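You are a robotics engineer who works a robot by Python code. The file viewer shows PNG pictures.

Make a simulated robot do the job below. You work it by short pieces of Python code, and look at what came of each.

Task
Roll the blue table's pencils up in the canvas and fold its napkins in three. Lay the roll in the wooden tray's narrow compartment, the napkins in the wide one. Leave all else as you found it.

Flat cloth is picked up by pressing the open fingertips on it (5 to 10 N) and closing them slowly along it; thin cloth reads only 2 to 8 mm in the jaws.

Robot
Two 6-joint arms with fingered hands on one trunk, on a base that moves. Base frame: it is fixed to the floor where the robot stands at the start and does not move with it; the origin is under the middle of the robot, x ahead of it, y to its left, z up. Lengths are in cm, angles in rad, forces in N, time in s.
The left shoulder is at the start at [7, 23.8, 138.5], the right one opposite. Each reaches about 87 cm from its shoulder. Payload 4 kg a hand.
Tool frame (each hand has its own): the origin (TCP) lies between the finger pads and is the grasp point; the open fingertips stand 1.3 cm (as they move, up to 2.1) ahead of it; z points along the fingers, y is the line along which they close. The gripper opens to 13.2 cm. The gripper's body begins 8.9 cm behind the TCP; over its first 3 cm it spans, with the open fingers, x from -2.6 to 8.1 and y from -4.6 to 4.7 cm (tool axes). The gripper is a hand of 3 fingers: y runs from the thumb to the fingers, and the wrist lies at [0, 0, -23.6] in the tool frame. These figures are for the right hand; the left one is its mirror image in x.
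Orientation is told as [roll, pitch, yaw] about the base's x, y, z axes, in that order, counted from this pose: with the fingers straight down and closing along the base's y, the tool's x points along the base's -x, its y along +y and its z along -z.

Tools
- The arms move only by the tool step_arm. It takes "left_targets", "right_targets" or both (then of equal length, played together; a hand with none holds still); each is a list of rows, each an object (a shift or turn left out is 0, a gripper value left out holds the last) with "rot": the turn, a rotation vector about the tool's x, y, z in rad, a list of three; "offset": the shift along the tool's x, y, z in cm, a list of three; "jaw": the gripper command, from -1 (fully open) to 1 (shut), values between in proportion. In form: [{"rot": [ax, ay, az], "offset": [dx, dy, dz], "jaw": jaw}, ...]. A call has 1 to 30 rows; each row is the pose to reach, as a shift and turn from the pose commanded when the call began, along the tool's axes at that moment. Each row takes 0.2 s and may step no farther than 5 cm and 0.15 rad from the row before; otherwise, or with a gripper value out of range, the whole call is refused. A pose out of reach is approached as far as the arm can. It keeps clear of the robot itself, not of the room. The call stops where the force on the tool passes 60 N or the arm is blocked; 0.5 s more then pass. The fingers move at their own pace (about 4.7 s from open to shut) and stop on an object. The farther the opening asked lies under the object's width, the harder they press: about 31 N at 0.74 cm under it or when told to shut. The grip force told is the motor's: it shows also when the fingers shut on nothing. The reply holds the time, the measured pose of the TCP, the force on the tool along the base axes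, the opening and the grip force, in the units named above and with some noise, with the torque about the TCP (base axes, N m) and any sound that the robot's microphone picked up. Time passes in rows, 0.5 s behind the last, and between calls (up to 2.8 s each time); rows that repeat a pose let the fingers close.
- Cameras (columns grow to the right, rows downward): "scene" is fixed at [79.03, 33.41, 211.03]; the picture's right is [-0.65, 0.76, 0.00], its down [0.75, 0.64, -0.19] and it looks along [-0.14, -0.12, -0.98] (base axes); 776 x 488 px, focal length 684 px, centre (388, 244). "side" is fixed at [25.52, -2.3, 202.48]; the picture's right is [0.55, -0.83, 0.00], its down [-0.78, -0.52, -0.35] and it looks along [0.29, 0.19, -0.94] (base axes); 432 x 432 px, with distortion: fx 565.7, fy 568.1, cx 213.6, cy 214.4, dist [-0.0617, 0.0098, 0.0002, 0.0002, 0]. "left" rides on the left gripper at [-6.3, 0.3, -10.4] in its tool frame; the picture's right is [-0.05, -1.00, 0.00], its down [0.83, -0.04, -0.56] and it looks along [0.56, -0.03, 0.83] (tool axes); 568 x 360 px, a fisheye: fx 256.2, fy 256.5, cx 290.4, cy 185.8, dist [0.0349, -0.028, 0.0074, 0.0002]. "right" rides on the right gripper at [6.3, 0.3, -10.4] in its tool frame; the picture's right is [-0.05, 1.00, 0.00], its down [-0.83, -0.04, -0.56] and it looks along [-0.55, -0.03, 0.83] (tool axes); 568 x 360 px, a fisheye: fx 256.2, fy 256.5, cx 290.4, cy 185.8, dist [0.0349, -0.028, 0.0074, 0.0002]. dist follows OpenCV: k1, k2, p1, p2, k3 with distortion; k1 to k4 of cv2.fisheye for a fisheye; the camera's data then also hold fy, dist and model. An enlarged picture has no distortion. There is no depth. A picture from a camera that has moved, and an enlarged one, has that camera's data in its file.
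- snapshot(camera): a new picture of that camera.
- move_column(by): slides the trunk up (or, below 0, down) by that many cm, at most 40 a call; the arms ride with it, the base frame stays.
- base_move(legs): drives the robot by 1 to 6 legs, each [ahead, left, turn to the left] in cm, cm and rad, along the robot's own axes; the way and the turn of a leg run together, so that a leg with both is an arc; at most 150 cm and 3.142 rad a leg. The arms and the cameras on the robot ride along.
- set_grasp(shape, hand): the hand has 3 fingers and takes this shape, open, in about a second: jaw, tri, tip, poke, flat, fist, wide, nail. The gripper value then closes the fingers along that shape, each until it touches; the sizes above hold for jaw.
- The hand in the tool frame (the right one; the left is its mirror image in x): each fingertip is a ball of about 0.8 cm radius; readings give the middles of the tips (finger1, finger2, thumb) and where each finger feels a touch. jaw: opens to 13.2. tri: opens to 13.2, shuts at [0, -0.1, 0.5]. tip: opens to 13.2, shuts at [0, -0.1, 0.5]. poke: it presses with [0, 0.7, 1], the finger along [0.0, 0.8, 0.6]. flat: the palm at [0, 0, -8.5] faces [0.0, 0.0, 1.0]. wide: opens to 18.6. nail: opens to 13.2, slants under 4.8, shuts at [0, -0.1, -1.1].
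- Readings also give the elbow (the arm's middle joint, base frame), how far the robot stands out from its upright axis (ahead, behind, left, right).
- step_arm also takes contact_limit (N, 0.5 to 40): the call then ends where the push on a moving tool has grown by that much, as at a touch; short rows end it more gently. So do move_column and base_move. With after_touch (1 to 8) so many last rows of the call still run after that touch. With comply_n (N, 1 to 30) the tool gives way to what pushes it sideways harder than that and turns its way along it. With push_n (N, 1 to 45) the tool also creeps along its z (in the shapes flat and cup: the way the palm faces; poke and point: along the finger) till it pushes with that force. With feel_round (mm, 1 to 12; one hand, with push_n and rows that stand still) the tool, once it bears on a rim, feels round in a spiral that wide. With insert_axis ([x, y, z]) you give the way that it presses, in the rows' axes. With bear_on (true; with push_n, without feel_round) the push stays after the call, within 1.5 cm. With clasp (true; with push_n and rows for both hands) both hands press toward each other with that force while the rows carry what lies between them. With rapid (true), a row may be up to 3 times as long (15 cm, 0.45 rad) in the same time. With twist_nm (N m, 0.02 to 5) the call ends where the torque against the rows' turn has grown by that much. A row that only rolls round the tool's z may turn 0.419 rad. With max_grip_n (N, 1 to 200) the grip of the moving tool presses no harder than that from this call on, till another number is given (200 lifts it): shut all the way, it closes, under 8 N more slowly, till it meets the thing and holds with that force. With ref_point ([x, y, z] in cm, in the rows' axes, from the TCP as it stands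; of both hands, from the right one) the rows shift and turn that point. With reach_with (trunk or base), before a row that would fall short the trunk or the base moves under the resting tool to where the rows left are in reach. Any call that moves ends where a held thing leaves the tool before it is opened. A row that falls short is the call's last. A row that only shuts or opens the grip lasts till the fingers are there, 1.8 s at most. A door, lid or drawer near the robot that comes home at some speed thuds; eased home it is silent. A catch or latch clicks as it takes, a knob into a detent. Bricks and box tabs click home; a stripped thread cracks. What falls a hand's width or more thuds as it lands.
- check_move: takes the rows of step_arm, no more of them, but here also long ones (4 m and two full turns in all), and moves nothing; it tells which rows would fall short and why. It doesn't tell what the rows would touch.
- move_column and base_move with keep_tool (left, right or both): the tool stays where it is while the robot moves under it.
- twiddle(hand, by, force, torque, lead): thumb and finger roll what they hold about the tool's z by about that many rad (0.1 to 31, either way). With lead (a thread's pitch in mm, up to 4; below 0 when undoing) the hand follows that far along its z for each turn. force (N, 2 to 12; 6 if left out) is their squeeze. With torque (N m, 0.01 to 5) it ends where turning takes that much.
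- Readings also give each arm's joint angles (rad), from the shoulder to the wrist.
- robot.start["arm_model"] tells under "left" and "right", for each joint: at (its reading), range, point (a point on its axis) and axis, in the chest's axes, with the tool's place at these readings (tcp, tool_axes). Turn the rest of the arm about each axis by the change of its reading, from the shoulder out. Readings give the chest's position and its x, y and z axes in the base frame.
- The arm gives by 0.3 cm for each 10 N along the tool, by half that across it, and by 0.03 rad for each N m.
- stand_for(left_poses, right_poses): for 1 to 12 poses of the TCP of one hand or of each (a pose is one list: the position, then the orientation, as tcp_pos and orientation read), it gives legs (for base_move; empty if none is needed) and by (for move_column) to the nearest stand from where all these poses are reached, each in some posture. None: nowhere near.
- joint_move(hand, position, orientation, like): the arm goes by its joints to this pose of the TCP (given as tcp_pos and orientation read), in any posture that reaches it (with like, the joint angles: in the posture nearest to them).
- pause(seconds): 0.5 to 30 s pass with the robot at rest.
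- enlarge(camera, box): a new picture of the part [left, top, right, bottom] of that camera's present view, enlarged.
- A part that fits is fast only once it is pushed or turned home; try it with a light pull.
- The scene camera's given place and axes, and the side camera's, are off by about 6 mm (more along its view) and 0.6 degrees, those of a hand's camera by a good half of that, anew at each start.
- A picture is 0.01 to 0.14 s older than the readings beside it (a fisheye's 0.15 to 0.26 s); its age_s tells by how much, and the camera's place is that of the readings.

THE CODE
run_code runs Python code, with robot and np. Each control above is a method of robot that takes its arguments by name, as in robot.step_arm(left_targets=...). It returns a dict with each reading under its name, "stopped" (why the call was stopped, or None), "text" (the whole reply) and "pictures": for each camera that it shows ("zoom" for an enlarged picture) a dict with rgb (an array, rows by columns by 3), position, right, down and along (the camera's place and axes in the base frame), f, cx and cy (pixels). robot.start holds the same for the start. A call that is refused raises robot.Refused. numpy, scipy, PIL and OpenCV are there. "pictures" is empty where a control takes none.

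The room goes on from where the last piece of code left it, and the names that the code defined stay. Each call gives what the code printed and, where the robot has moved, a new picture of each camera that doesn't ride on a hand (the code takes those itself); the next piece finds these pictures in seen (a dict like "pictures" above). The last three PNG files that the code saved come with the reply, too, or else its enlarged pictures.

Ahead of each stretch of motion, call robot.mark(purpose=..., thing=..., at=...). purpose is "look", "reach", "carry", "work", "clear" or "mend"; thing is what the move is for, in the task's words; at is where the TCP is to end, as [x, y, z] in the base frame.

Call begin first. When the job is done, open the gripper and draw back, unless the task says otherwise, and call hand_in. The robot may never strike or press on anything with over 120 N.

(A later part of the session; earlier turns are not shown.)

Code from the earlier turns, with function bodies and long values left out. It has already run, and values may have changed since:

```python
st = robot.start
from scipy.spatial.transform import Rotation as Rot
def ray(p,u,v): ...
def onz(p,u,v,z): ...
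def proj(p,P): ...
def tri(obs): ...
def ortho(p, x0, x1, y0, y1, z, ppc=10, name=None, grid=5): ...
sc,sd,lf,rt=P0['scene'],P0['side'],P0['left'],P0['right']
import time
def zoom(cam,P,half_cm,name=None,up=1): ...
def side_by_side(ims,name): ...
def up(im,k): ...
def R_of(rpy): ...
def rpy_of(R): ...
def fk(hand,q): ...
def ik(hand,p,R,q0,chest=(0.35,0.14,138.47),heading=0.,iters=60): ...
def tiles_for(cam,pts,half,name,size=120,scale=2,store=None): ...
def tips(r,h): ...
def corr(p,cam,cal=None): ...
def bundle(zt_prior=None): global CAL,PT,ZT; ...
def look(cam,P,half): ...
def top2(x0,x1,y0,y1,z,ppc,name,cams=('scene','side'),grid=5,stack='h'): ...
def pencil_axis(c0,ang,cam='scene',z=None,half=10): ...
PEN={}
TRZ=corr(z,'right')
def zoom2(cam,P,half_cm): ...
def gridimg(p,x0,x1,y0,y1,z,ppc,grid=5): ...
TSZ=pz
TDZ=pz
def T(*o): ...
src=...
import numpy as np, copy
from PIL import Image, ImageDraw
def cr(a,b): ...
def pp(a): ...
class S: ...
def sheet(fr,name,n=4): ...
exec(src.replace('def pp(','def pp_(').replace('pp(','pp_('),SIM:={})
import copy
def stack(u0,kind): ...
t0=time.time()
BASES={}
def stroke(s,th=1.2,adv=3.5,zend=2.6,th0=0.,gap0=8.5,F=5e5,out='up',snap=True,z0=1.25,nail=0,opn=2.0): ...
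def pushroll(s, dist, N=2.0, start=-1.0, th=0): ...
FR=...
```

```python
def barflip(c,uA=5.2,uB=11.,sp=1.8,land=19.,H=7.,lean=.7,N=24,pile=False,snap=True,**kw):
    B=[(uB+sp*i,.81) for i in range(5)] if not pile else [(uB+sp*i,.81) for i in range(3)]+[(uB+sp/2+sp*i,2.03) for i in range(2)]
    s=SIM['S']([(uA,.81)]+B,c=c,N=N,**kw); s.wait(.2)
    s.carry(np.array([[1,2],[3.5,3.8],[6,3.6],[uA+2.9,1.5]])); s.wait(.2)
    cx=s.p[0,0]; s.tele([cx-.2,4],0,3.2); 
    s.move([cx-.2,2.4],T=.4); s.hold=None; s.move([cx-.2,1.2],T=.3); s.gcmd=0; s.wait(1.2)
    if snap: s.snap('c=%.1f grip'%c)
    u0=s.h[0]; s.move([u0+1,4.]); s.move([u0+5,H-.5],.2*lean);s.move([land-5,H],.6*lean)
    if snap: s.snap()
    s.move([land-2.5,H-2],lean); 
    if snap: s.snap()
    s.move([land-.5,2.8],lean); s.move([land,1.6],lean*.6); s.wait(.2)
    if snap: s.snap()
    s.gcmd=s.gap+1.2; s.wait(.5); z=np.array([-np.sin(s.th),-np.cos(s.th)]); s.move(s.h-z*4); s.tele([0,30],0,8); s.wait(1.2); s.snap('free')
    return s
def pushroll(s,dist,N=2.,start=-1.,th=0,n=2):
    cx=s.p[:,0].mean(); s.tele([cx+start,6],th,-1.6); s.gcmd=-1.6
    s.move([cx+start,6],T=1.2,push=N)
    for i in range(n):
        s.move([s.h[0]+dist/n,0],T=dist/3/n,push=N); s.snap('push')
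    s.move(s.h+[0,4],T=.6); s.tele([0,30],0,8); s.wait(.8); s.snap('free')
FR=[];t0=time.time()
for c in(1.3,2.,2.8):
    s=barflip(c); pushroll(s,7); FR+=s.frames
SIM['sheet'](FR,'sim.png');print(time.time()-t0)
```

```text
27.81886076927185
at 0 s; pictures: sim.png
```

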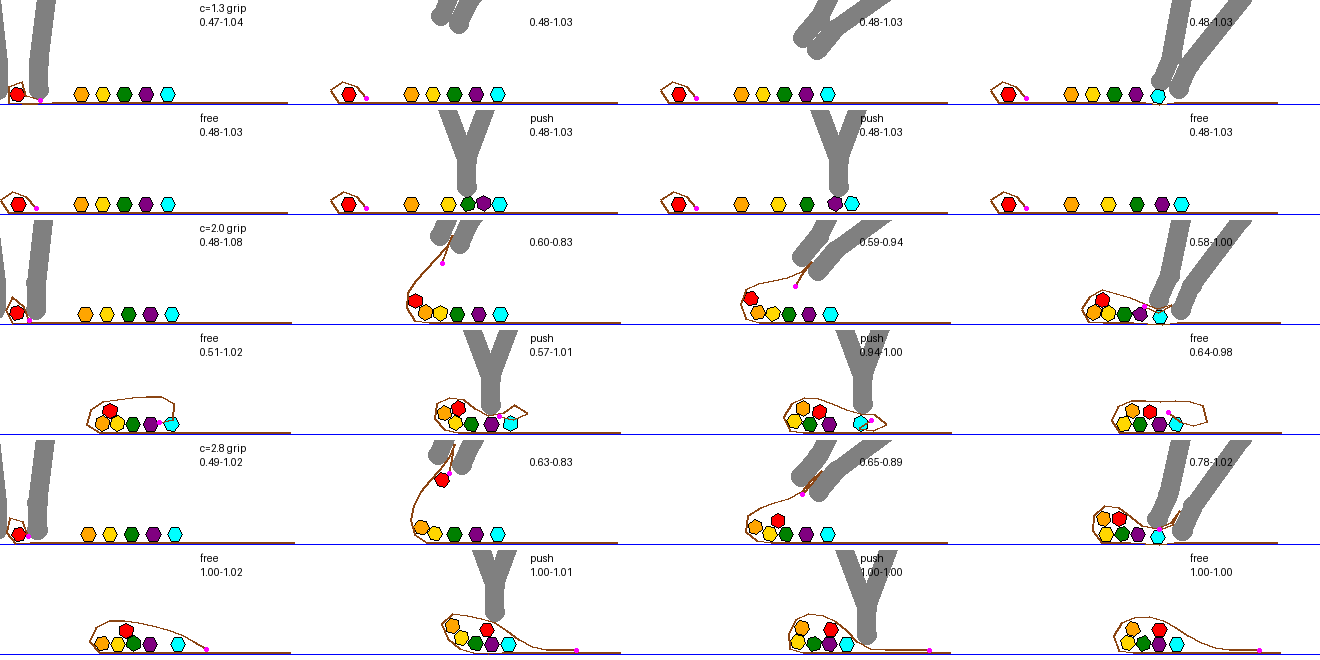

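```python
src2=src.replace("if s.hold is not None: Fc[0]+=2e6*(s.hold-s.x[0])-2000*s.v[0]","if s.hold is not None: Fc[s.hi]+=s.hk*(s.hold-s.x[s.hi])-2000*s.v[s.hi]")
src2=src2.replace("s.hold=None;s.hv","s.hold=None;s.hi=0;s.hk=2e5;s.hv").replace("s.hold=s.x[0].copy()","s.hold=s.x[s.hi].copy()")
src2=src2.replace("(p[0]-4)*k","(p[0]+getattr(s,'ox',-2))*k")
exec(src2.replace('pp(','pp_('),SIM)
def wrap(c,u0=4.5,sp=1.7,end=18.5,N=24,**kw):
    s=SIM['S']([(u0+sp*i,.81) for i in range(6)],c=c,N=N,**kw); s.ox=2; s.wait(.2)
    s.carry(np.array([[1,3],[end*.27,end*.38],[end*.55,end*.43],[end*.8,end*.33],[end,3],[end,1.]])); s.wait(.2); s.hold=None; s.wait(1.2); s.snap('c=%.1f'%c)
    f=s.p[:,0].max()+.7; Lt=28.2-f; s.hi=N-1
    s.carry(np.array([[27.5,3],[f+Lt*.65,Lt*.68],[f+Lt*.1,Lt*.93]])); s.snap()
    s.carry(np.array([[f-Lt*.5,Lt*.7],[f-Lt+3,4],[f-Lt+3.,1]])); s.wait(.2); s.hold=None; s.wait(1.); s.snap()
    cx=(s.p[:,0].min()+s.p[:,0].max())/2; w=s.p[:,0].max()-s.p[:,0].min()+1.4
    s.tele([cx,7],0,w+3.5); s.move([cx,1.25],T=.8); s.gcmd=0; s.wait(2.6); s.snap('grip')
    s.move([cx,7],0); s.move([cx+2,10],.3); s.move([cx+1,6.5],.5); s.snap(); s.move([cx-2,4],.6); s.move([cx-5,3.1],.7); s.snap()
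    s.gcmd=s.gap+2; s.move(s.h+[-.7,.7],T=.8); z=np.array([-np.sin(s.th),-np.cos(s.th)]); s.move(s.h-z*4); s.tele([0,30],0,8); s.wait(1.2); s.snap('free')
    pushroll(s,6,n=1); s.frames.pop(-2)
    return s
FR=[];t0=time.time()
for c in(1.3,2.,2.8):
    s=wrap(c); FR+=s.frames
SIM['sheet'](FR,'sim.png');print(time.time()-t0)
```

```text
50.51599836349487
at 0 s; pictures: sim.png
```

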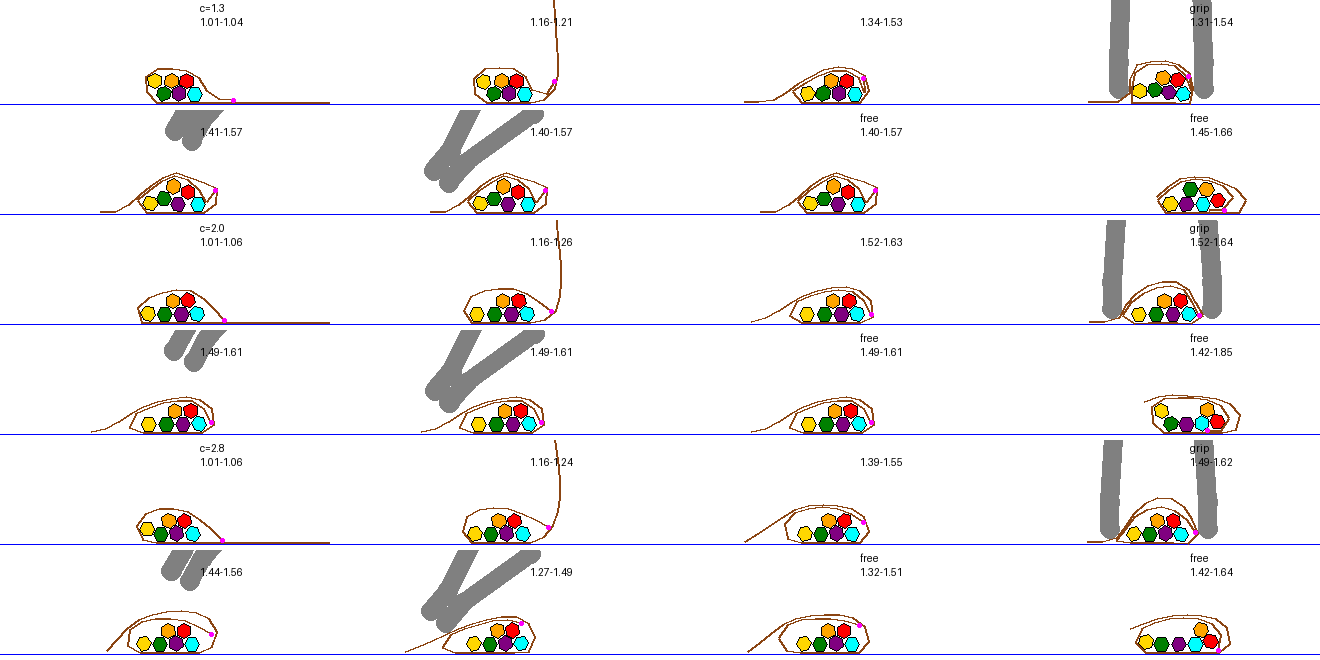

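```python
def Rz(a): return Rot.from_euler('z',a).as_matrix()
def Rtool(yaw,fwd=0.,left=0.):
    # yaw about the vertical, then lean: fwd>0 -> fingers point ahead (+x), left>0 -> fingers point to +y
    return Rot.from_rotvec([left,-fwd,0]).as_matrix()@R_of([0,0,yaw])
Q0={h:np.array(st[h+'_joint angles']) for h in('left','right')}
def ikm(h,p,R,chest,heading=0.,q0=None):
    best=None
    seeds=[q0] if q0 is not None else [np.array([a,b,0,c,d,-1.5,e]) for a,b,c,d in((.3,.2,1.5,.2),(-.2,.8,2.,.8),(1,-.2,.8,0)) for e in(-1.8,0,1.8)]
    for q in seeds:
        r=ik(h,p,R,q,chest,heading,40)
        if best is None or (r[1]<.1,r[2]-r[1])>(best[1]<.1,best[2]-best[1]): best=r
        if best[1]<.1 and best[2]>.15: break
    return best
for H in(138.5,128):
    print('trunk',H,' right arm, tool down yaw -0.8, z=81.5 ; rows x rel. to base, cols y; entry=joint margin / elbow height')
    ys=range(20,-61,-10); print('    ',*['%7d'%y for y in ys])
    for x in range(70,9,-10):
        row=[]
        for y in ys:
            q,e,m,pts=ikm('right',[x,y,81.5],Rtool(-.8),(0.35,0.14,H))
            row.append('%3.1f/%3d'%(m,pts[3][2]) if e<.1 else '   -   ')
        print('%4d'%x,*row)
```

```text
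trunk 138.5  right arm, tool down yaw -0.8, z=81.5 ; rows x rel. to base, cols y; entry=joint margin / elbow height
          20      10       0     -10     -20     -30     -40     -50     -60
  70    -       -       -       -       -       -       -       -       -   
  60    -       -       -       -    0.3/116 0.5/117    -       -       -   
  50    -       -       -    0.1/110 0.3/108 0.5/108 0.5/110 0.6/114    -   
  40    -       -       -       -    0.3/106 0.4/106 0.5/109 0.6/113 0.7/116
  30    -       -       -       -    0.2/107 0.5/108 0.6/113 0.7/118 0.8/120
  20    -       -       -       -    0.2/112 0.4/113 0.4/121 0.2/129 0.3/130
  10    -       -       -       -    0.1/119 0.1/120    -       -       -   
trunk 128  right arm, tool down yaw -0.8, z=81.5 ; rows x rel. to base, cols y; entry=joint margin / elbow height
          20      10       0     -10     -20     -30     -40     -50     -60
  70    -       -       -       -       -       -       -       -       -   
  60    -       -       -    0.1/105 0.3/104 0.3/104 0.4/106 0.4/113    -   
  50    -       -       -    0.0/100 0.1/ 98 0.1/ 98 0.2/101 0.3/104 0.5/109
  40    -       -       -       -    0.1/ 96 0.1/ 97 0.3/102 0.5/108 0.6/110
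  30    -       -       -       -    0.1/ 97 0.2/ 99 0.4/114    -       -   
  20    -       -       -       -       -    0.1/108    -       -       -   
  10    -       -       -       -       -       -       -       -       -
at 0 s; pictures: none, as the robot has not moved
```

```python
def wrap2(c,pen,end,pull=2.,N=20,txt='',npush=3,**kw):
    s=SIM['S'](pen,c=c,N=N,**kw); s.ox=0; s.wait(.2)
    s.carry(np.array([[1,3],[end*.27,end*.38],[end*.55,end*.43],[end*.8,end*.35],[end,3],[end,1.8]]),v=8); s.wait(.1); s.hold=None; s.wait(1.0); s.snap('c=%.1f '%c+txt)
    f=s.p[:,0].max()+.7; Lt=28.2-f; s.hi=N-1
    s.carry(np.array([[27.5,3],[f+Lt*.65,Lt*.68],[f+Lt*.1,Lt*.93],[f-Lt*.5,Lt*.72],[f-Lt+pull+.7,4],[f-Lt+pull,1.8]]),v=9); s.wait(.1); s.hold=None; s.wait(.8); s.snap()
    for k in range(npush):
        cx=s.p[:,0].mean(); s.tele([cx-1,5.2],0,-1.6); s.gcmd=-1.6
        s.move([cx-1,6],T=.8,push=2); s.move([s.h[0]+6,0],T=1.5,push=2); s.move(s.h+[0,2],T=.3); s.tele([0,30],0,8); s.wait(.5)
        if k in(0,npush-1): s.snap('push%d'%(k+1))
    return s
row=lambda u0,sp=1.7:[(u0+sp*i,.81) for i in range(6)]
p33=lambda u0,sp=1.5:[(u0+sp*i,.81) for i in range(3)]+[(u0+sp*i,2.03) for i in range(3)]
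FR=[];t0=time.time()
for c in(1.4,2.1):
    for pen,end,txt in((row(3),14.5,'row3'),(row(3.5),16.5,'row3.5'),(stack(8.5,'321'),13.5,'321')):
        FR+=wrap2(c,pen,end,txt=txt).frames
SIM['sheet'](FR,'sim.png');print(time.time()-t0)
```

```text
61.406293869018555
at 0 s; pictures: sim.png
```

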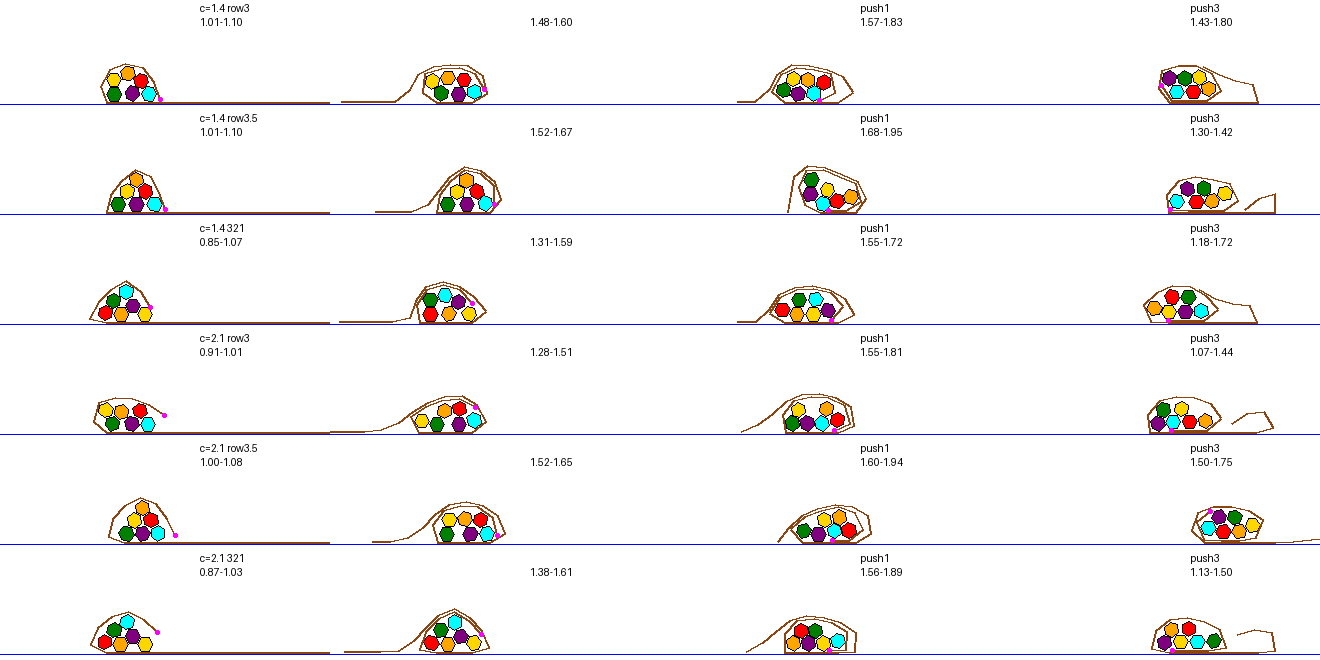

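```python
def clamp_path(s,idx,path,v=8,w=2.):
    # path rows: u,z,phi(deg); phi 0: edge points back, 90 up, 180 ahead, 270 down
    s.hi=np.array(idx); s.hk=3e5
    cur=np.r_[s.x[idx].mean(0),getattr(s,'phi',0.)]
    for p in path:
        p=np.array(p,float); n=int(max(np.linalg.norm(p[:2]-cur[:2])/v,abs(np.radians(p[2]-cur[2]))/w,.02)/s.dt)
        for i in range(n):
            q=cur+(p-cur)*(i+1)/n; e=np.array([-np.cos(np.radians(q[2])),np.sin(np.radians(q[2]))])
            s.hold=np.array([q[:2]+e*s.l/2,q[:2]-e*s.l/2]); s.step()
        cur=p
    s.phi=cur[2]
def push3(s,n,d=6,snapall=False,N=2):
    for k in range(n):
        cx=s.p[:,0].mean(); s.tele([cx-1,5.4],0,-1.6); s.gcmd=-1.6
        s.move([cx-1,6],T=.9,push=N); s.move([s.h[0]+d,0],T=d/4,push=N); s.move(s.h+[0,2],T=.3); s.tele([0,30],0,8); s.wait(.5)
        if snapall or k in(0,n-1): s.snap('push%d'%(k+1))
def twirl(c,u0,i0,path,N=20,**kw):
    s=SIM['S'](row(u0),c=c,N=N,**kw); s.ox=-3; s.wait(.2)
    for k,p in enumerate(path):
        clamp_path(s,[i0,i0+1],[p])
        if k>=len(path)-4: s.snap('c=%.1f %s'%(c,p))
    s.hold=None; s.wait(1.); s.snap('free'); push3(s,3,snapall=True); return s
FR=[];t0=time.time()
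for c in(1.4,2.1):
    FR+=twirl(c,7,2,[(4.5,3,45),(8,7,110),(13,8,180),(16.5,6.5,240),(17.8,4.2,270),(19,2.6,285),(20.3,1.8,290)]).frames
    FR+=twirl(c,5,1,[(3,3,45),(6.5,6.5,110),(11,7.5,180),(14.5,5,240),(15.8,3,270),(16.6,2,285),(17.5,1.6,290)]).frames
SIM['sheet'](FR,'sim.png');print(time.time()-t0)
```

```text
28.381765365600586
at 0 s; pictures: sim.png
```

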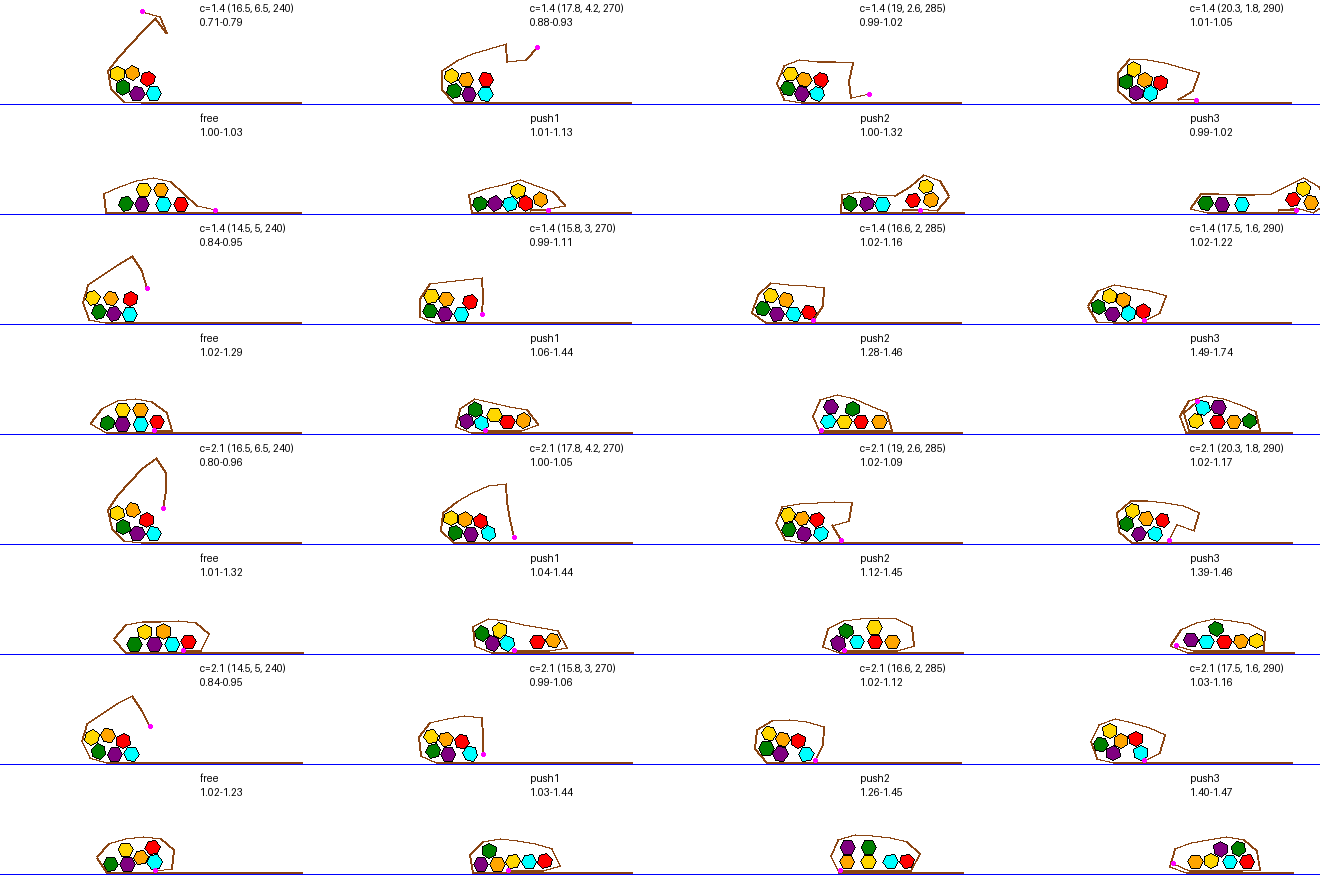

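```python
lfc=corr(lf,'left')
for n,(u,v) in dict(plug=(207,266),post=(301,243),bin=(347,250),easel=(88,233),wleg=(59,59),baseFL=(323,87),baseRL=(325,200)).items(): print(n,onz(lfc,u,v,0).round(0))
CA=0.035; CU=np.array([-np.cos(CA),-np.sin(CA)]); CV=np.array([-np.sin(CA),np.cos(CA)]); CO=np.array([71.95,47.8])
def can(u,v=0): return CO+CU*u+CV*v
def grip_R(ang,flip=False,fwd=0.):
    return Rtool(ang+(np.pi if flip else 0),fwd)
def evalstand(b,hd,H,verbose=False):
    ch=(b[0]+.25,b[1],H); out={}
    for k,(c,a) in PEN.items():
        rs=[]
        for fl in(0,1):
            R=grip_R(a,fl,0.23 if k=='grn' else 0)
            r=ikm('right',[c[0],c[1],ZT+.3],R,ch,hd); r2=ikm('right',[c[0]-(2 if k=='grn' else 0),c[1],ZT+7],R,ch,hd,r[0])
            rs.append(('%.2f'%min(r[2],r2[2]) if max(r[1],r2[1])<.1 else 'no')+' j7=%.1f'%r[0][6])
        out[k]=rs
    for u in(5,12.8):
        p=can(u); r=ikm('right',[p[0],p[1],ZT+1],Rtool(-np.pi/2+CA),ch,hd); r2=ikm('right',[p[0],p[1],ZT+7],Rtool(-np.pi/2+CA),ch,hd)
        out['u%g'%u]=('%.2f'%min(r[2],r2[2]) if max(r[1],r2[1])<.1 else 'no')+' j7=%.1f'%r[0][6]
    print(b,hd,H,out)
for b,hd in(((17,43),.5),((18,41),.5),((19,42),.42)):
    for H in(138,133,128): evalstand(b,hd,H)
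```

```text
plug [-104.   86.    0.]
post [-74.  21.   0.]
bin [-80.  -9.   0.]
easel [-84. 185.   0.]
wleg [ 43. 157.   0.]
baseFL [20. 19.  0.]
baseRL [-40.  11.   0.]
(17, 43) 0.5 138 {'ora': ['no j7=-1.1', 'no j7=2.0'], 'pur': ['no j7=-0.6', 'no j7=2.5'], 'yel': ['0.30 j7=-1.1', '0.30 j7=2.1'], 'red': ['0.47 j7=0.1', 'no j7=-3.0'], 'whi': ['0.31 j7=0.3', '0.18 j7=-2.8'], 'grn': ['no j7=-0.1', 'no j7=3.0'], 'u5': '0.22 j7=0.5', 'u12.8': '0.10 j7=0.4'}
(17, 43) 0.5 133 {'ora': ['no j7=-1.1', 'no j7=2.1'], 'pur': ['no j7=0.1', 'no j7=3.0'], 'yel': ['0.18 j7=-1.0', '0.18 j7=2.2'], 'red': ['0.42 j7=0.2', '0.05 j7=-3.0'], 'whi': ['0.17 j7=0.3', '0.17 j7=-2.8'], 'grn': ['no j7=-0.1', 'no j7=3.0'], 'u5': '0.07 j7=0.5', 'u12.8': '0.05 j7=0.4'}
(17, 43) 0.5 128 {'ora': ['no j7=-0.9', 'no j7=2.3'], 'pur': ['no j7=-0.2', 'no j7=-3.0'], 'yel': ['0.08 j7=-0.9', '0.07 j7=2.3'], 'red': ['0.41 j7=0.3', '0.15 j7=-2.8'], 'whi': ['0.03 j7=0.3', '0.03 j7=-2.8'], 'grn': ['0.43 j7=-0.1', 'no j7=3.0'], 'u5': 'no j7=0.4', 'u12.8': 'no j7=0.3'}
(18, 41) 0.5 138 {'ora': ['no j7=-1.0', 'no j7=2.1'], 'pur': ['no j7=-0.6', 'no j7=2.5'], 'yel': ['0.26 j7=-1.1', '0.26 j7=2.0'], 'red': ['0.42 j7=0.1', 'no j7=-3.0'], 'whi': ['0.26 j7=0.4', '0.20 j7=-2.8'], 'grn': ['no j7=-0.0', 'no j7=3.0'], 'u5': '0.21 j7=0.5', 'u12.8': '0.02 j7=0.4'}
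(18, 41) 0.5 133 {'ora': ['no j7=-0.8', 'no j7=2.1'], 'pur': ['no j7=0.0', 'no j7=3.0'], 'yel': ['0.10 j7=-1.1', '0.10 j7=2.1'], 'red': ['0.36 j7=0.2', '0.07 j7=-2.9'], 'whi': ['0.18 j7=0.3', '0.18 j7=-2.8'], 'grn': ['no j7=-0.1', 'no j7=3.0'], 'u5': '0.08 j7=0.5', 'u12.8': 'no j7=0.4'}
(18, 41) 0.5 128 {'ora': ['no j7=-0.5', 'no j7=2.4'], 'pur': ['no j7=-0.1', 'no j7=3.0'], 'yel': ['no j7=-1.0', 'no j7=2.2'], 'red': ['0.32 j7=0.3', '0.17 j7=-2.8'], 'whi': ['0.04 j7=0.3', '0.04 j7=-2.8'], 'grn': ['0.53 j7=-0.0', 'no j7=3.0'], 'u5': 'no j7=0.4', 'u12.8': 'no j7=0.3'}
(19, 42) 0.42 138 {'ora': ['no j7=-1.2', 'no j7=2.0'], 'pur': ['no j7=-0.8', 'no j7=2.4'], 'yel': ['0.23 j7=-1.2', '0.23 j7=1.9'], 'red': ['0.35 j7=0.0', 'no j7=-3.0'], 'whi': ['0.18 j7=0.3', '0.16 j7=-2.8'], 'grn': ['no j7=-0.1', 'no j7=3.0'], 'u5': '0.12 j7=0.4', 'u12.8': 'no j7=0.4'}
(19, 42) 0.42 133 {'ora': ['no j7=-1.0', 'no j7=2.2'], 'pur': ['no j7=-0.4', 'no j7=2.7'], 'yel': ['0.06 j7=-1.2', '0.06 j7=2.0'], 'red': ['0.25 j7=0.1', 'no j7=-3.0'], 'whi': ['0.16 j7=0.3', '0.13 j7=-2.8'], 'grn': ['no j7=-0.1', 'no j7=3.0'], 'u5': '0.08 j7=0.4', 'u12.8': 'no j7=0.3'}
(19, 42) 0.42 128 {'ora': ['no j7=-0.7', 'no j7=2.3'], 'pur': ['no j7=0.0', 'no j7=-3.0'], 'yel': ['no j7=-1.2', 'no j7=2.0'], 'red': ['0.16 j7=0.2', '0.05 j7=-2.9'], 'whi': ['0.06 j7=0.3', '0.06 j7=-2.9'], 'grn': ['0.51 j7=-0.1', 'no j7=3.0'], 'u5': 'no j7=0.3', 'u12.8': 'no j7=0.2'}
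at 0 s; pictures: none, as the robot has not moved
```

```python
LEGS=[np.array([[x,y] for x in(39.6,44.2) for y in(61.3,65.9)]),np.array([[x,y] for x in(42.3,46.9) for y in(1.1,5.7)])]
def legclear(b,hd):
    P=(np.vstack(LEGS)-np.array(b))@Rz(hd)[:2,:2]
    d=np.maximum(np.abs(P)-[24,22.5],0); return float(np.linalg.norm(d,axis=1).min())
def wrist_margin(h,W,ch,hd,zt):
    # closed form for the three upper joints; returns margins (j2, reach, j6)
    d=Rz(-hd)@(np.array(W)-np.array(ch)); sg=1 if h=='left' else -1
    d=d-np.array([6.65,23.77*sg,.06]); lat=d[1]*sg; D=np.linalg.norm(d); a,b=32.15,31.7
    if D>a+b-.3: return -1-(D-a-b)/20
    c4=(D*D-a*a-b*b)/(2*a*b); q4=np.arccos(np.clip(c4,-1,1)); al=a+b*c4
    if abs(lat)>al: return -1
    q2=np.arcsin(lat/al); q1=np.arctan2(d[0],-d[2])-np.arctan2(b*np.sin(q4),al*np.cos(q2))
    Ry=Rot.from_rotvec([0,-q1,0]).as_matrix(); ua=Ry@np.array([0,sg*np.sin(q2),-np.cos(q2)]); fa=ua*c4+Ry@np.array([1,0,0])*np.sin(q4)
    q6=np.arccos(np.clip((Rz(hd)@fa)@zt,-1,1))
    return min(q2+.40,2.513-q4,(q4-.03)*.6,2.007-q6,q1+1.15)
def pose_m(h,p,R,b,hd,H): return wrist_margin(h,np.array(p)-23.62*R[:,2],(b[0]+.23*np.cos(hd),b[1]-.19,H),hd,R[:,2])
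def search(poses,xs,ys,hs,Hs,minleg=3,top=5):
    res=[]
    for x in xs:
        for y in ys:
            for hd in hs:
                if legclear((x,y),hd)<minleg: continue
                for H in Hs:
                    m=9
                    for h,p,R in poses:
                        m=min(m,pose_m(h,p,R,(x,y),hd,H))
                        if m<0: break
                    res.append((round(m,3),x,y,hd,H,round(legclear((x,y),hd),1)))
    res.sort(reverse=True); return res[:top]
V=Rtool(0)
def two(p,R=V,dz=(0.3,7)): return [('right',[p[0],p[1],ZT+z],R) for z in dz]
pP=sum([two(PEN[k][0]) for k in('ora','pur','yel','red')],[])+two(can(12.8))+two(can(8.1))
print(search(pP,range(4,17,2),range(40,62,3),(0,.1,.2,.3,.4),(138.5,)))
Rg=Rtool(0,.23)
pG=two(PEN['whi'][0])+two(can(5))+two(can(6.6))+[('right',[97.7,18,ZT+.3],Rg),('right',[96,18,ZT+7],Rg)]
print(search(pG,range(16,33,2),range(32,48,2),(.2,.3,.4,.5,.6),(138.5,)))
print(search(pG,range(16,33,2),range(32,48,2),(.2,.3,.4,.5,.6),(134,130)))
```

```text
[(np.float64(0.329), 8, 49, 0.4, 138.5, 9.9), (np.float64(0.318), 8, 52, 0.4, 138.5, 8.7), (np.float64(0.316), 10, 55, 0.3, 138.5, 6.1), (np.float64(0.316), 6, 49, 0.4, 138.5, 11.7), (np.float64(0.314), 8, 55, 0.4, 138.5, 7.6)]
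[(np.float64(0.162), 22, 38, 0.6, 138.5, 3.7), (np.float64(0.123), 22, 36, 0.6, 138.5, 4.8), (np.float64(0.089), 22, 34, 0.6, 138.5, 5.9), (np.float64(0.073), 24, 36, 0.6, 138.5, 3.2), (np.float64(0.058), 22, 32, 0.6, 138.5, 7.1)]
[(np.float64(0.185), 20, 38, 0.6, 134, 5.3), (np.float64(0.172), 20, 40, 0.6, 134, 4.2), (np.float64(0.168), 18, 36, 0.6, 134, 8.1), (np.float64(0.16), 20, 42, 0.6, 134, 3.1), (np.float64(0.156), 18, 38, 0.6, 134, 7.0)]
at 0 s; pictures: none, as the robot has not moved
```

```python
from scipy.spatial.transform import Slerp
from scipy.interpolate import PchipInterpolator
LAST=dict(st); JAW={'left':-1.,'right':-1.}
def upd(r,show=True,hands=('left','right')):
    global LAST
    LAST.update({k:v for k,v in r.items() if k!='pictures'})
    if show:
        if r.get('stopped'): print('STOPPED:',r['stopped'])
        for h in hands:
            if h+'_tcp_pos' in r: print(h[0],r[h+'_tcp_pos'],r[h+'_orientation'],'F',r.get(h+'_ft_force'),'gap',r.get(h+'_finger_gap'),'grip',r.get(h+'_gripper_force'))
        known=('_tcp_pos','_orientation','_ft_force','_ft_torque','_finger_gap','_gripper_force','_shape','_fingertips','_joint angles','_elbow','time','trunk travel','robot x','stands out','chest ')
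        ex=[l for l in r['text'].split('\n') if l.strip() and not any(k in l.split(':')[0] for k in known)]
        if ex: print('  ',' | '.join(ex)[:500])
    return r
def pose(h): return np.array(LAST[h+'_tcp_pos'],float),R_of(LAST[h+'_orientation'])
def jaw_for(g,full=13.2): return float(np.clip(1-2*g/full,-1,1))
def base_now(): return np.array(LAST['robot x, y, heading'],float)
def leg_to(a,b):
    th=b[2]-a[2]; d=Rz(-a[2])[:2,:2]@(np.array(b[:2])-np.array(a[:2]))
    Vm=np.eye(2) if abs(th)<1e-6 else np.array([[np.sin(th),np.cos(th)-1],[1-np.cos(th),np.sin(th)]])/th
    return [*map(float,np.linalg.solve(Vm,d)),float(th)]
def drive(*stands,**kw):
    a=base_now(); legs=[]
    for b in stands: legs.append(leg_to(a,b)); a=np.array(b,float)
    r=upd(robot.base_move(legs=legs,**kw)); print('base',r['robot x, y, heading'],'chest',r['chest position']); return r
def plan(W,v=4.0,w=0.13,ease=True,nmin=1):
    # W: {hand:[(pos,R),...]} same count for both hands, first pose = now; returns dense rows {hand:[(pos,R)]}, knot row numbers
    hs=list(W); n=len(W[hs[0]]); vv=np.broadcast_to(v,(n-1,)); 
    dt=[max(max(np.linalg.norm(np.array(W[h][i+1][0])-W[h][i][0])/vv[i],Rot.from_matrix(W[h][i+1][1]@W[h][i][1].T).magnitude()/w) for h in hs) for i in range(n-1)]
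    t=np.r_[0,np.cumsum(np.maximum(dt,.05))]
    for extra in range(60):
        N=max(nmin,int(np.ceil(t[-1]+(1 if ease else 0))))+extra
        sp=np.ones(N)
        if ease and N>2: sp[0]=sp[-1]=.5
        tt=np.cumsum(sp)/sp.sum()*t[-1]; tt[-1]=t[-1]; out={}; ok=True
        for h in hs:
            P=np.array([p for p,_ in W[h]],float); Q=Rot.from_matrix(np.array([R for _,R in W[h]])).as_quat()
            for i in range(1,n):
                if Q[i]@Q[i-1]<0: Q[i]=-Q[i]
            pos=PchipInterpolator(t,P)(tt); 
            Rs=Slerp(t,Rot.from_quat(Q))(np.clip(tt,0,t[-1]))
            out[h]=list(zip(pos,Rs.as_matrix())); a=[W[h][0]]+out[h]
            for i in range(N):
                if np.linalg.norm(a[i+1][0]-np.array(a[i][0]))>4.9 or Rot.from_matrix(a[i+1][1]@a[i][1].T).magnitude()>.147: ok=False
        if ok: return out,np.searchsorted(tt,t[1:]-1e-9)
def torows(h,seq,jaws,p0=None):
    p0,R0=p0 or pose(h); rows=[]
    for i,(p,R) in enumerate(seq):
        r={'offset':[float(x) for x in R0.T@(np.array(p)-p0)],'rot':[float(x) for x in Rot.from_matrix(R0.T@R).as_rotvec()]}
        j=jaws[i] if isinstance(jaws,(list,np.ndarray)) else jaws
        if j is not None: r['jaw']=float(j); 
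        rows.append(r)
    return rows
def margins(out):
    ch=LAST['chest position']; hd=base_now()[2]; res={}
    for h,seq in out.items():
        q=np.array(LAST[h+'_joint angles'],float); mm=9; ee=0; wi=0
        for i,(p,R) in enumerate(seq):
            q,e,m,pts=ik(h,p,R,q,ch,hd,30); ee=max(ee,e)
            if m<mm: mm=m; wi=i
        res[h]=(round(mm,2),wi,round(ee,2),q.round(2).tolist())
    return res
def run(out,jaw=None,show=True,**kw):
    hs=list(out); N=len(out[hs[0]]); k=int(np.ceil(N/30)); cuts=np.linspace(0,N,k+1).round().astype(int)
    for a,b in zip(cuts[:-1],cuts[1:]):
        args={}
        for h in hs:
            j=jaw.get(h) if isinstance(jaw,dict) else jaw
            args[h+'_targets']=torows(h,out[h][a:b],list(j[a:b]) if isinstance(j,(list,np.ndarray)) else j)
        r=upd(robot.step_arm(**args,**kw),show and b==N,hs)
        if r.get('stopped'):
            if b!=N: upd(r,True,hs)
            break
    return r
def go(W,v=4.0,w=0.13,jaw=None,nmin=1,ease=True,force=False,dry=False,**kw):
    out,kn=plan({h:[pose(h)]+[(np.array(p,float),R) for p,R in W[h]] for h in W},v,w,ease,nmin)
    m=margins(out)
    if dry or (not force and any(x[2]>.6 for x in m.values())):
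        print('rows',len(out[list(W)[0]]),'margins',m)
        if dry:
            if len(out[list(W)[0]])<=30: print(robot.check_move(**{h+'_targets':torows(h,out[h],None) for h in out})['text'][:600])
            return out
        raise RuntimeError('not reachable')
    if callable(jaw): jaw=jaw(len(out[list(W)[0]]),kn)
    return run(out,jaw,**kw)
def mark(purpose,thing,at): robot.mark(purpose=purpose,thing=thing,at=[round(float(x),1) for x in at])
c=PEN['red'][0]; mark('reach','red pencil',[c[0],c[1],ZT+.4])
r=upd(robot.set_grasp(shape='nail',hand='right')); print(r['right_fingertips'])
r=drive((9,49,.38))
```

```text
l [35.81, 34.07, 99.31] [-0.002, 0.003, 0.0] F [-0.1, 0.0, 0.0] gap 13.19 grip 0.1
r [63.05, -11.0, 102.43] [-0.002, 0.003, -0.002] F [0.3, 0.2, -0.3] gap 13.19 grip 0.0
[[1.23, 7.43, 0.53], [-1.18, 7.38, 0.52], [0.03, -7.55, 0.39]]
l [29.04, 94.97, 99.31] [-0.002, 0.003, 0.382] F [-0.1, -0.1, 0.0] gap 13.19 grip 0.1
r [71.17, 63.33, 102.44] [-0.002, 0.003, 0.382] F [0.4, 0.2, 0.1] gap 13.19 grip 0.2
base [8.09, 50.53, 0.379] chest [8.83, 50.28, 138.47]
at 4 s; pictures: scene, side
```

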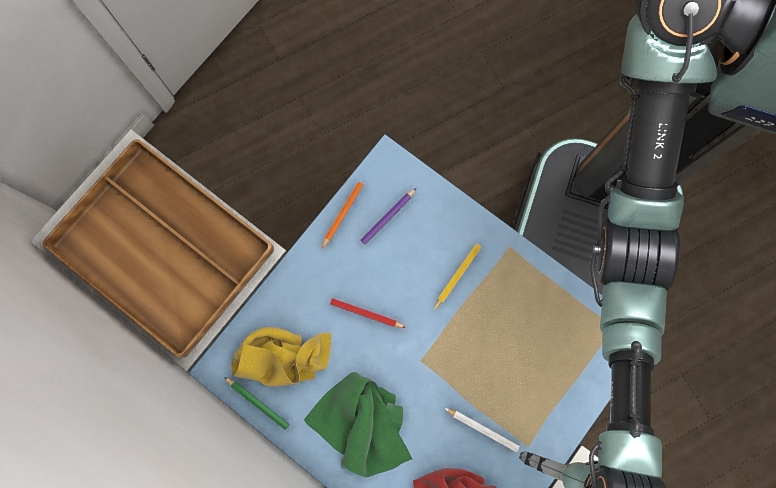

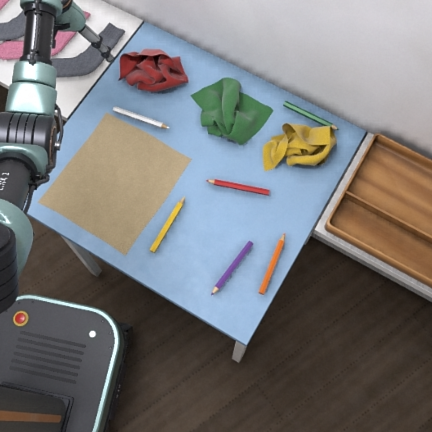

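```python
def base_now(): 
    c=np.array(LAST['chest position']); a=np.array(LAST['chest axes']); hd=float(np.arctan2(a[0][1],a[0][0]))
    return np.array([c[0]-.35*np.cos(hd),c[1]-.35*np.sin(hd),hd])
print(base_now())
BUTT={'ora':-1,'pur':1,'yel':-1,'red':1,'whi':-1,'grn':-1} # side of the blunt end along the fitted direction
def grip_pt(k):
    c,a=PEN[k]; return np.array(c)+np.array([0,.04])+BUTT[k]*0.5*np.array([np.cos(a),np.sin(a)])
g=grip_pt('red'); R=Rtool(PEN['red'][1])
p0,R0=pose('right')
r=go({'right':[([71.5,40,96],Rtool(-.6)),([g[0],g[1],ZT+5],R)]},v=3.2,w=.1,jaw=jaw_for(2.5))
print(r['right_fingertips'])
def hsnap(h): return corr(robot.snapshot(camera=h)['pictures'][h],h)
def overlay(p,pts,name,k=2,lines=()):
    im=Image.fromarray(up(p['rgb'],k)); d=ImageDraw.Draw(im)
    for P in pts:
        u,v=(proj(p,P)[0]+.5)*k-.5; d.ellipse([u-3,v-3,u+3,v+3],outline=(255,0,255))
    for L in lines:
        L=np.array(L,float); S=np.vstack([np.linspace(L[i],L[i+1],12) for i in range(len(L)-1)]); d.line([tuple(x) for x in (proj(p,S)+.5)*k-.5],fill=(0,255,255))
    im.save(name)
def pen_line(k,z=None):
    c,a=PEN[k]; d=np.array([np.cos(a),np.sin(a)]); z=z or ZT+.6
    return [[*(c+d*7.6),z],[*(c-d*7.6),z]]
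p=hsnap('right'); overlay(p,list(tips(LAST,'right')),'h.png',lines=[pen_line(k) for k in PEN])
```

```text
[ 8.505 50.149  0.382]
r [72.17, 21.56, 85.26] [0.0, 0.0, -1.201] F [0.0, 0.4, -0.1] gap 2.56 grip 0.0
   right joints allow a turn about the tool's z of: [3.142, -2.793]
[[1.2, 2.06, -1.15], [-1.19, 2.12, -1.1], [0.04, -2.1, -1.2]]
at 9 s; pictures: scene, side, h.png
```

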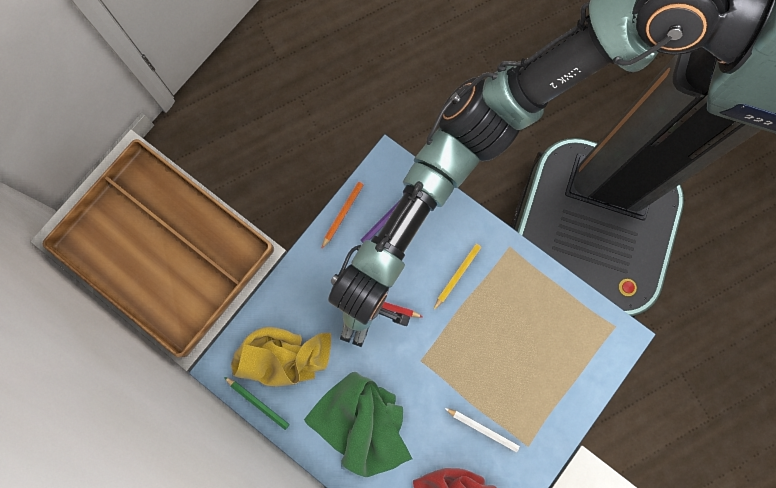

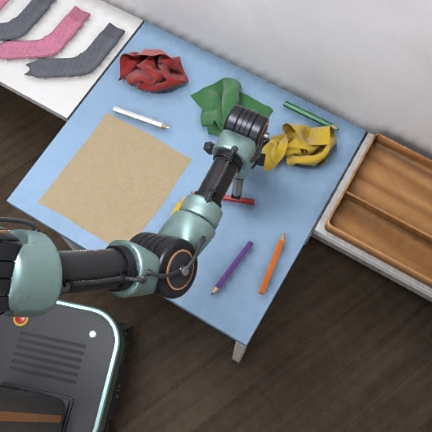

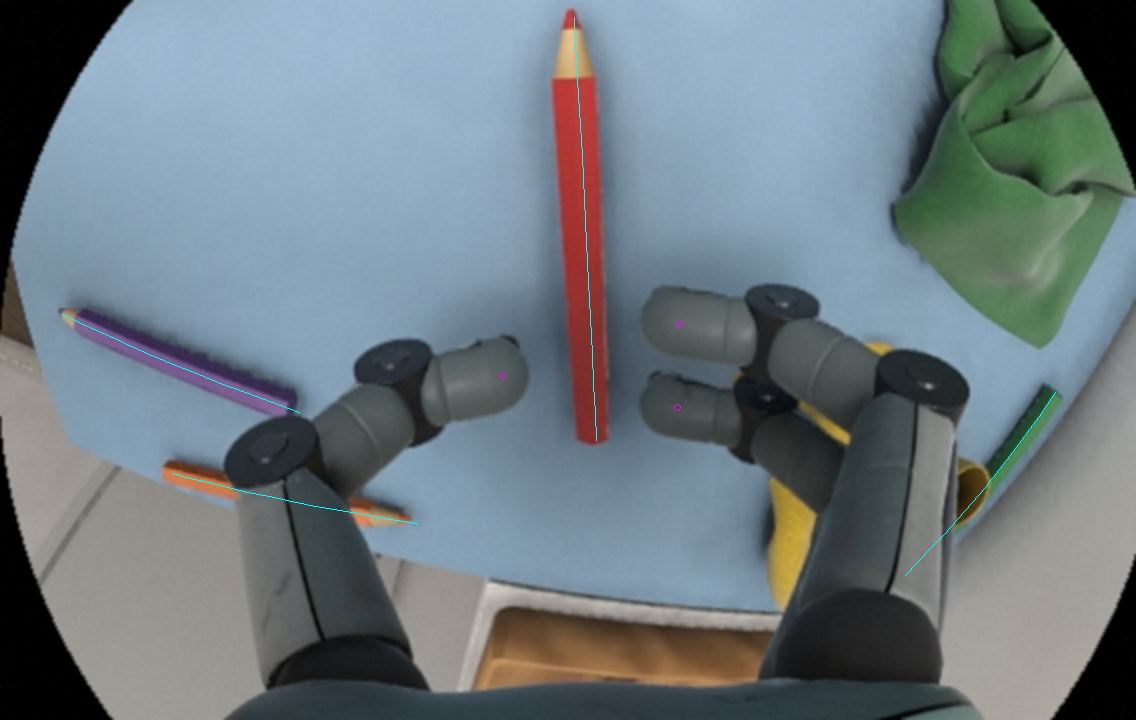

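```python
p0,R0=pose('right')
r=go({'right':[([g[0],g[1],ZT+1.3],R),([g[0],g[1],ZT-1.0],R)]},v=[1.0,.25],ease=False,contact_limit=2.5)
print(r['right_fingertips'], tips(r,'right')[:,2])
r=upd(robot.step_arm(right_targets=[{'jaw':1.0}],push_n=3,max_grip_n=5),hands=('right',))
print(r['right_fingertips'], tips(r,'right')[:,2], r['time'])
p=hsnap('right'); overlay(p,list(tips(LAST,'right')),'h.png')
```

```text
STOPPED: stopped in row 8 (right hand): the force on the tool changed by as much as was asked; the commanded pose now lies on the row's line, as far along as the tool got
r [72.09, 21.7, 80.51] [-0.002, 0.002, -1.203] F [0.1, 0.1, 0.1] gap 2.55 grip 0.1
   right_touch: [-, -, [0.02, -4.38, -0.73]] | right joints allow a turn about the tool's z of: [3.316, -2.618] | stopped in row 8 (right hand): the force on the tool changed by as much as was asked; the commanded pose now lies on the row's line, as far along as the tool got
[[1.2, 2.06, -1.15], [-1.19, 2.12, -1.1], [0.04, -2.1, -1.2]] [81.658 81.603 81.714]
r [72.13, 21.73, 80.33] [0.0, 0.0, -1.203] F [0.4, 0.2, 0.0] gap 0.0 grip 2.1
   right joints allow a turn about the tool's z of: [3.316, -2.618]
[[1.24, 0.33, -1.14], [-1.17, 0.27, -1.1], [0.01, -0.64, -1.22]] [81.47 81.43 81.55] 13.3
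at 13 s; pictures: scene, side, h.png
```

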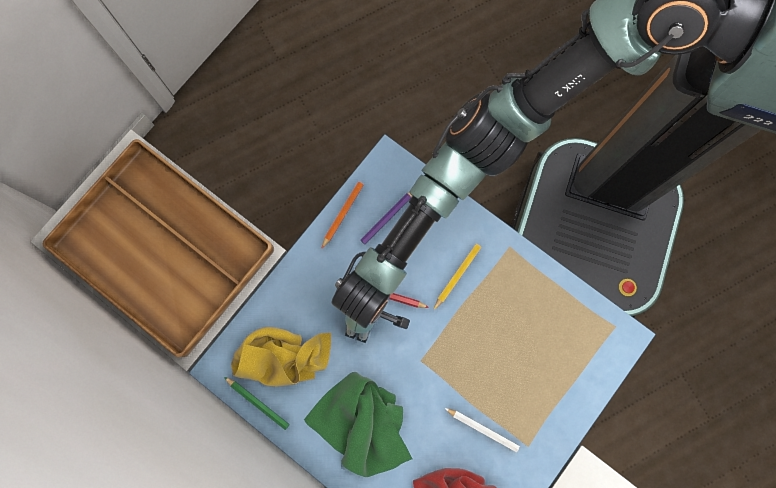

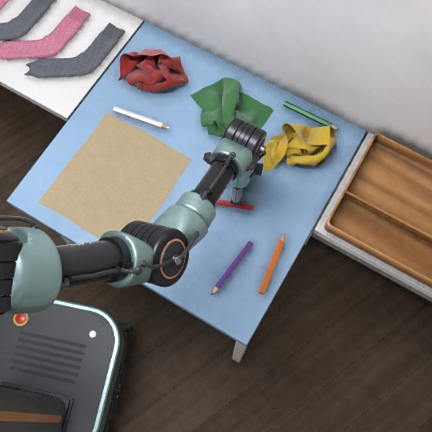

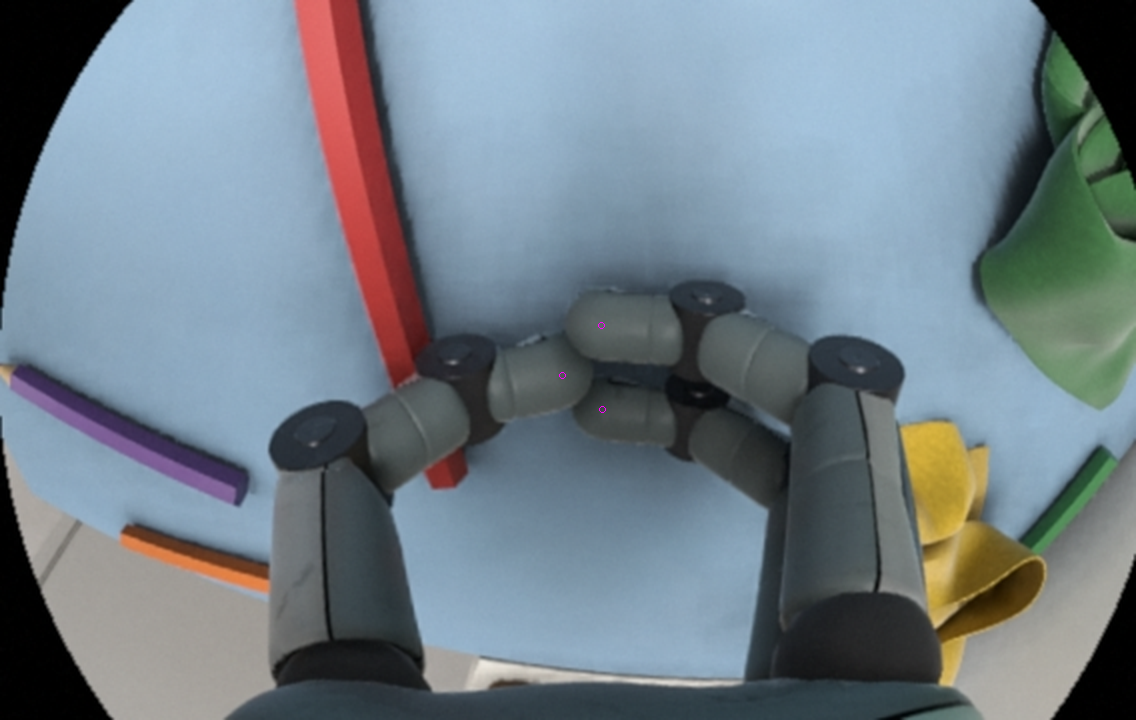

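```python
pp=top2(58,82,10,36,ZT+.6,24,'a.png')
p=hsnap('right')
for u,v in[(330,2),(372,250),(400,360),(447,485)]: print(onz(p,u/2,v/2,80.7))
```

```text
[64.372 28.274 80.7  ]
[66.432 22.909 80.7  ]
[67.53  20.063 80.7  ]
[69.468 15.84  80.7  ]
at 13 s; pictures: a.png
```

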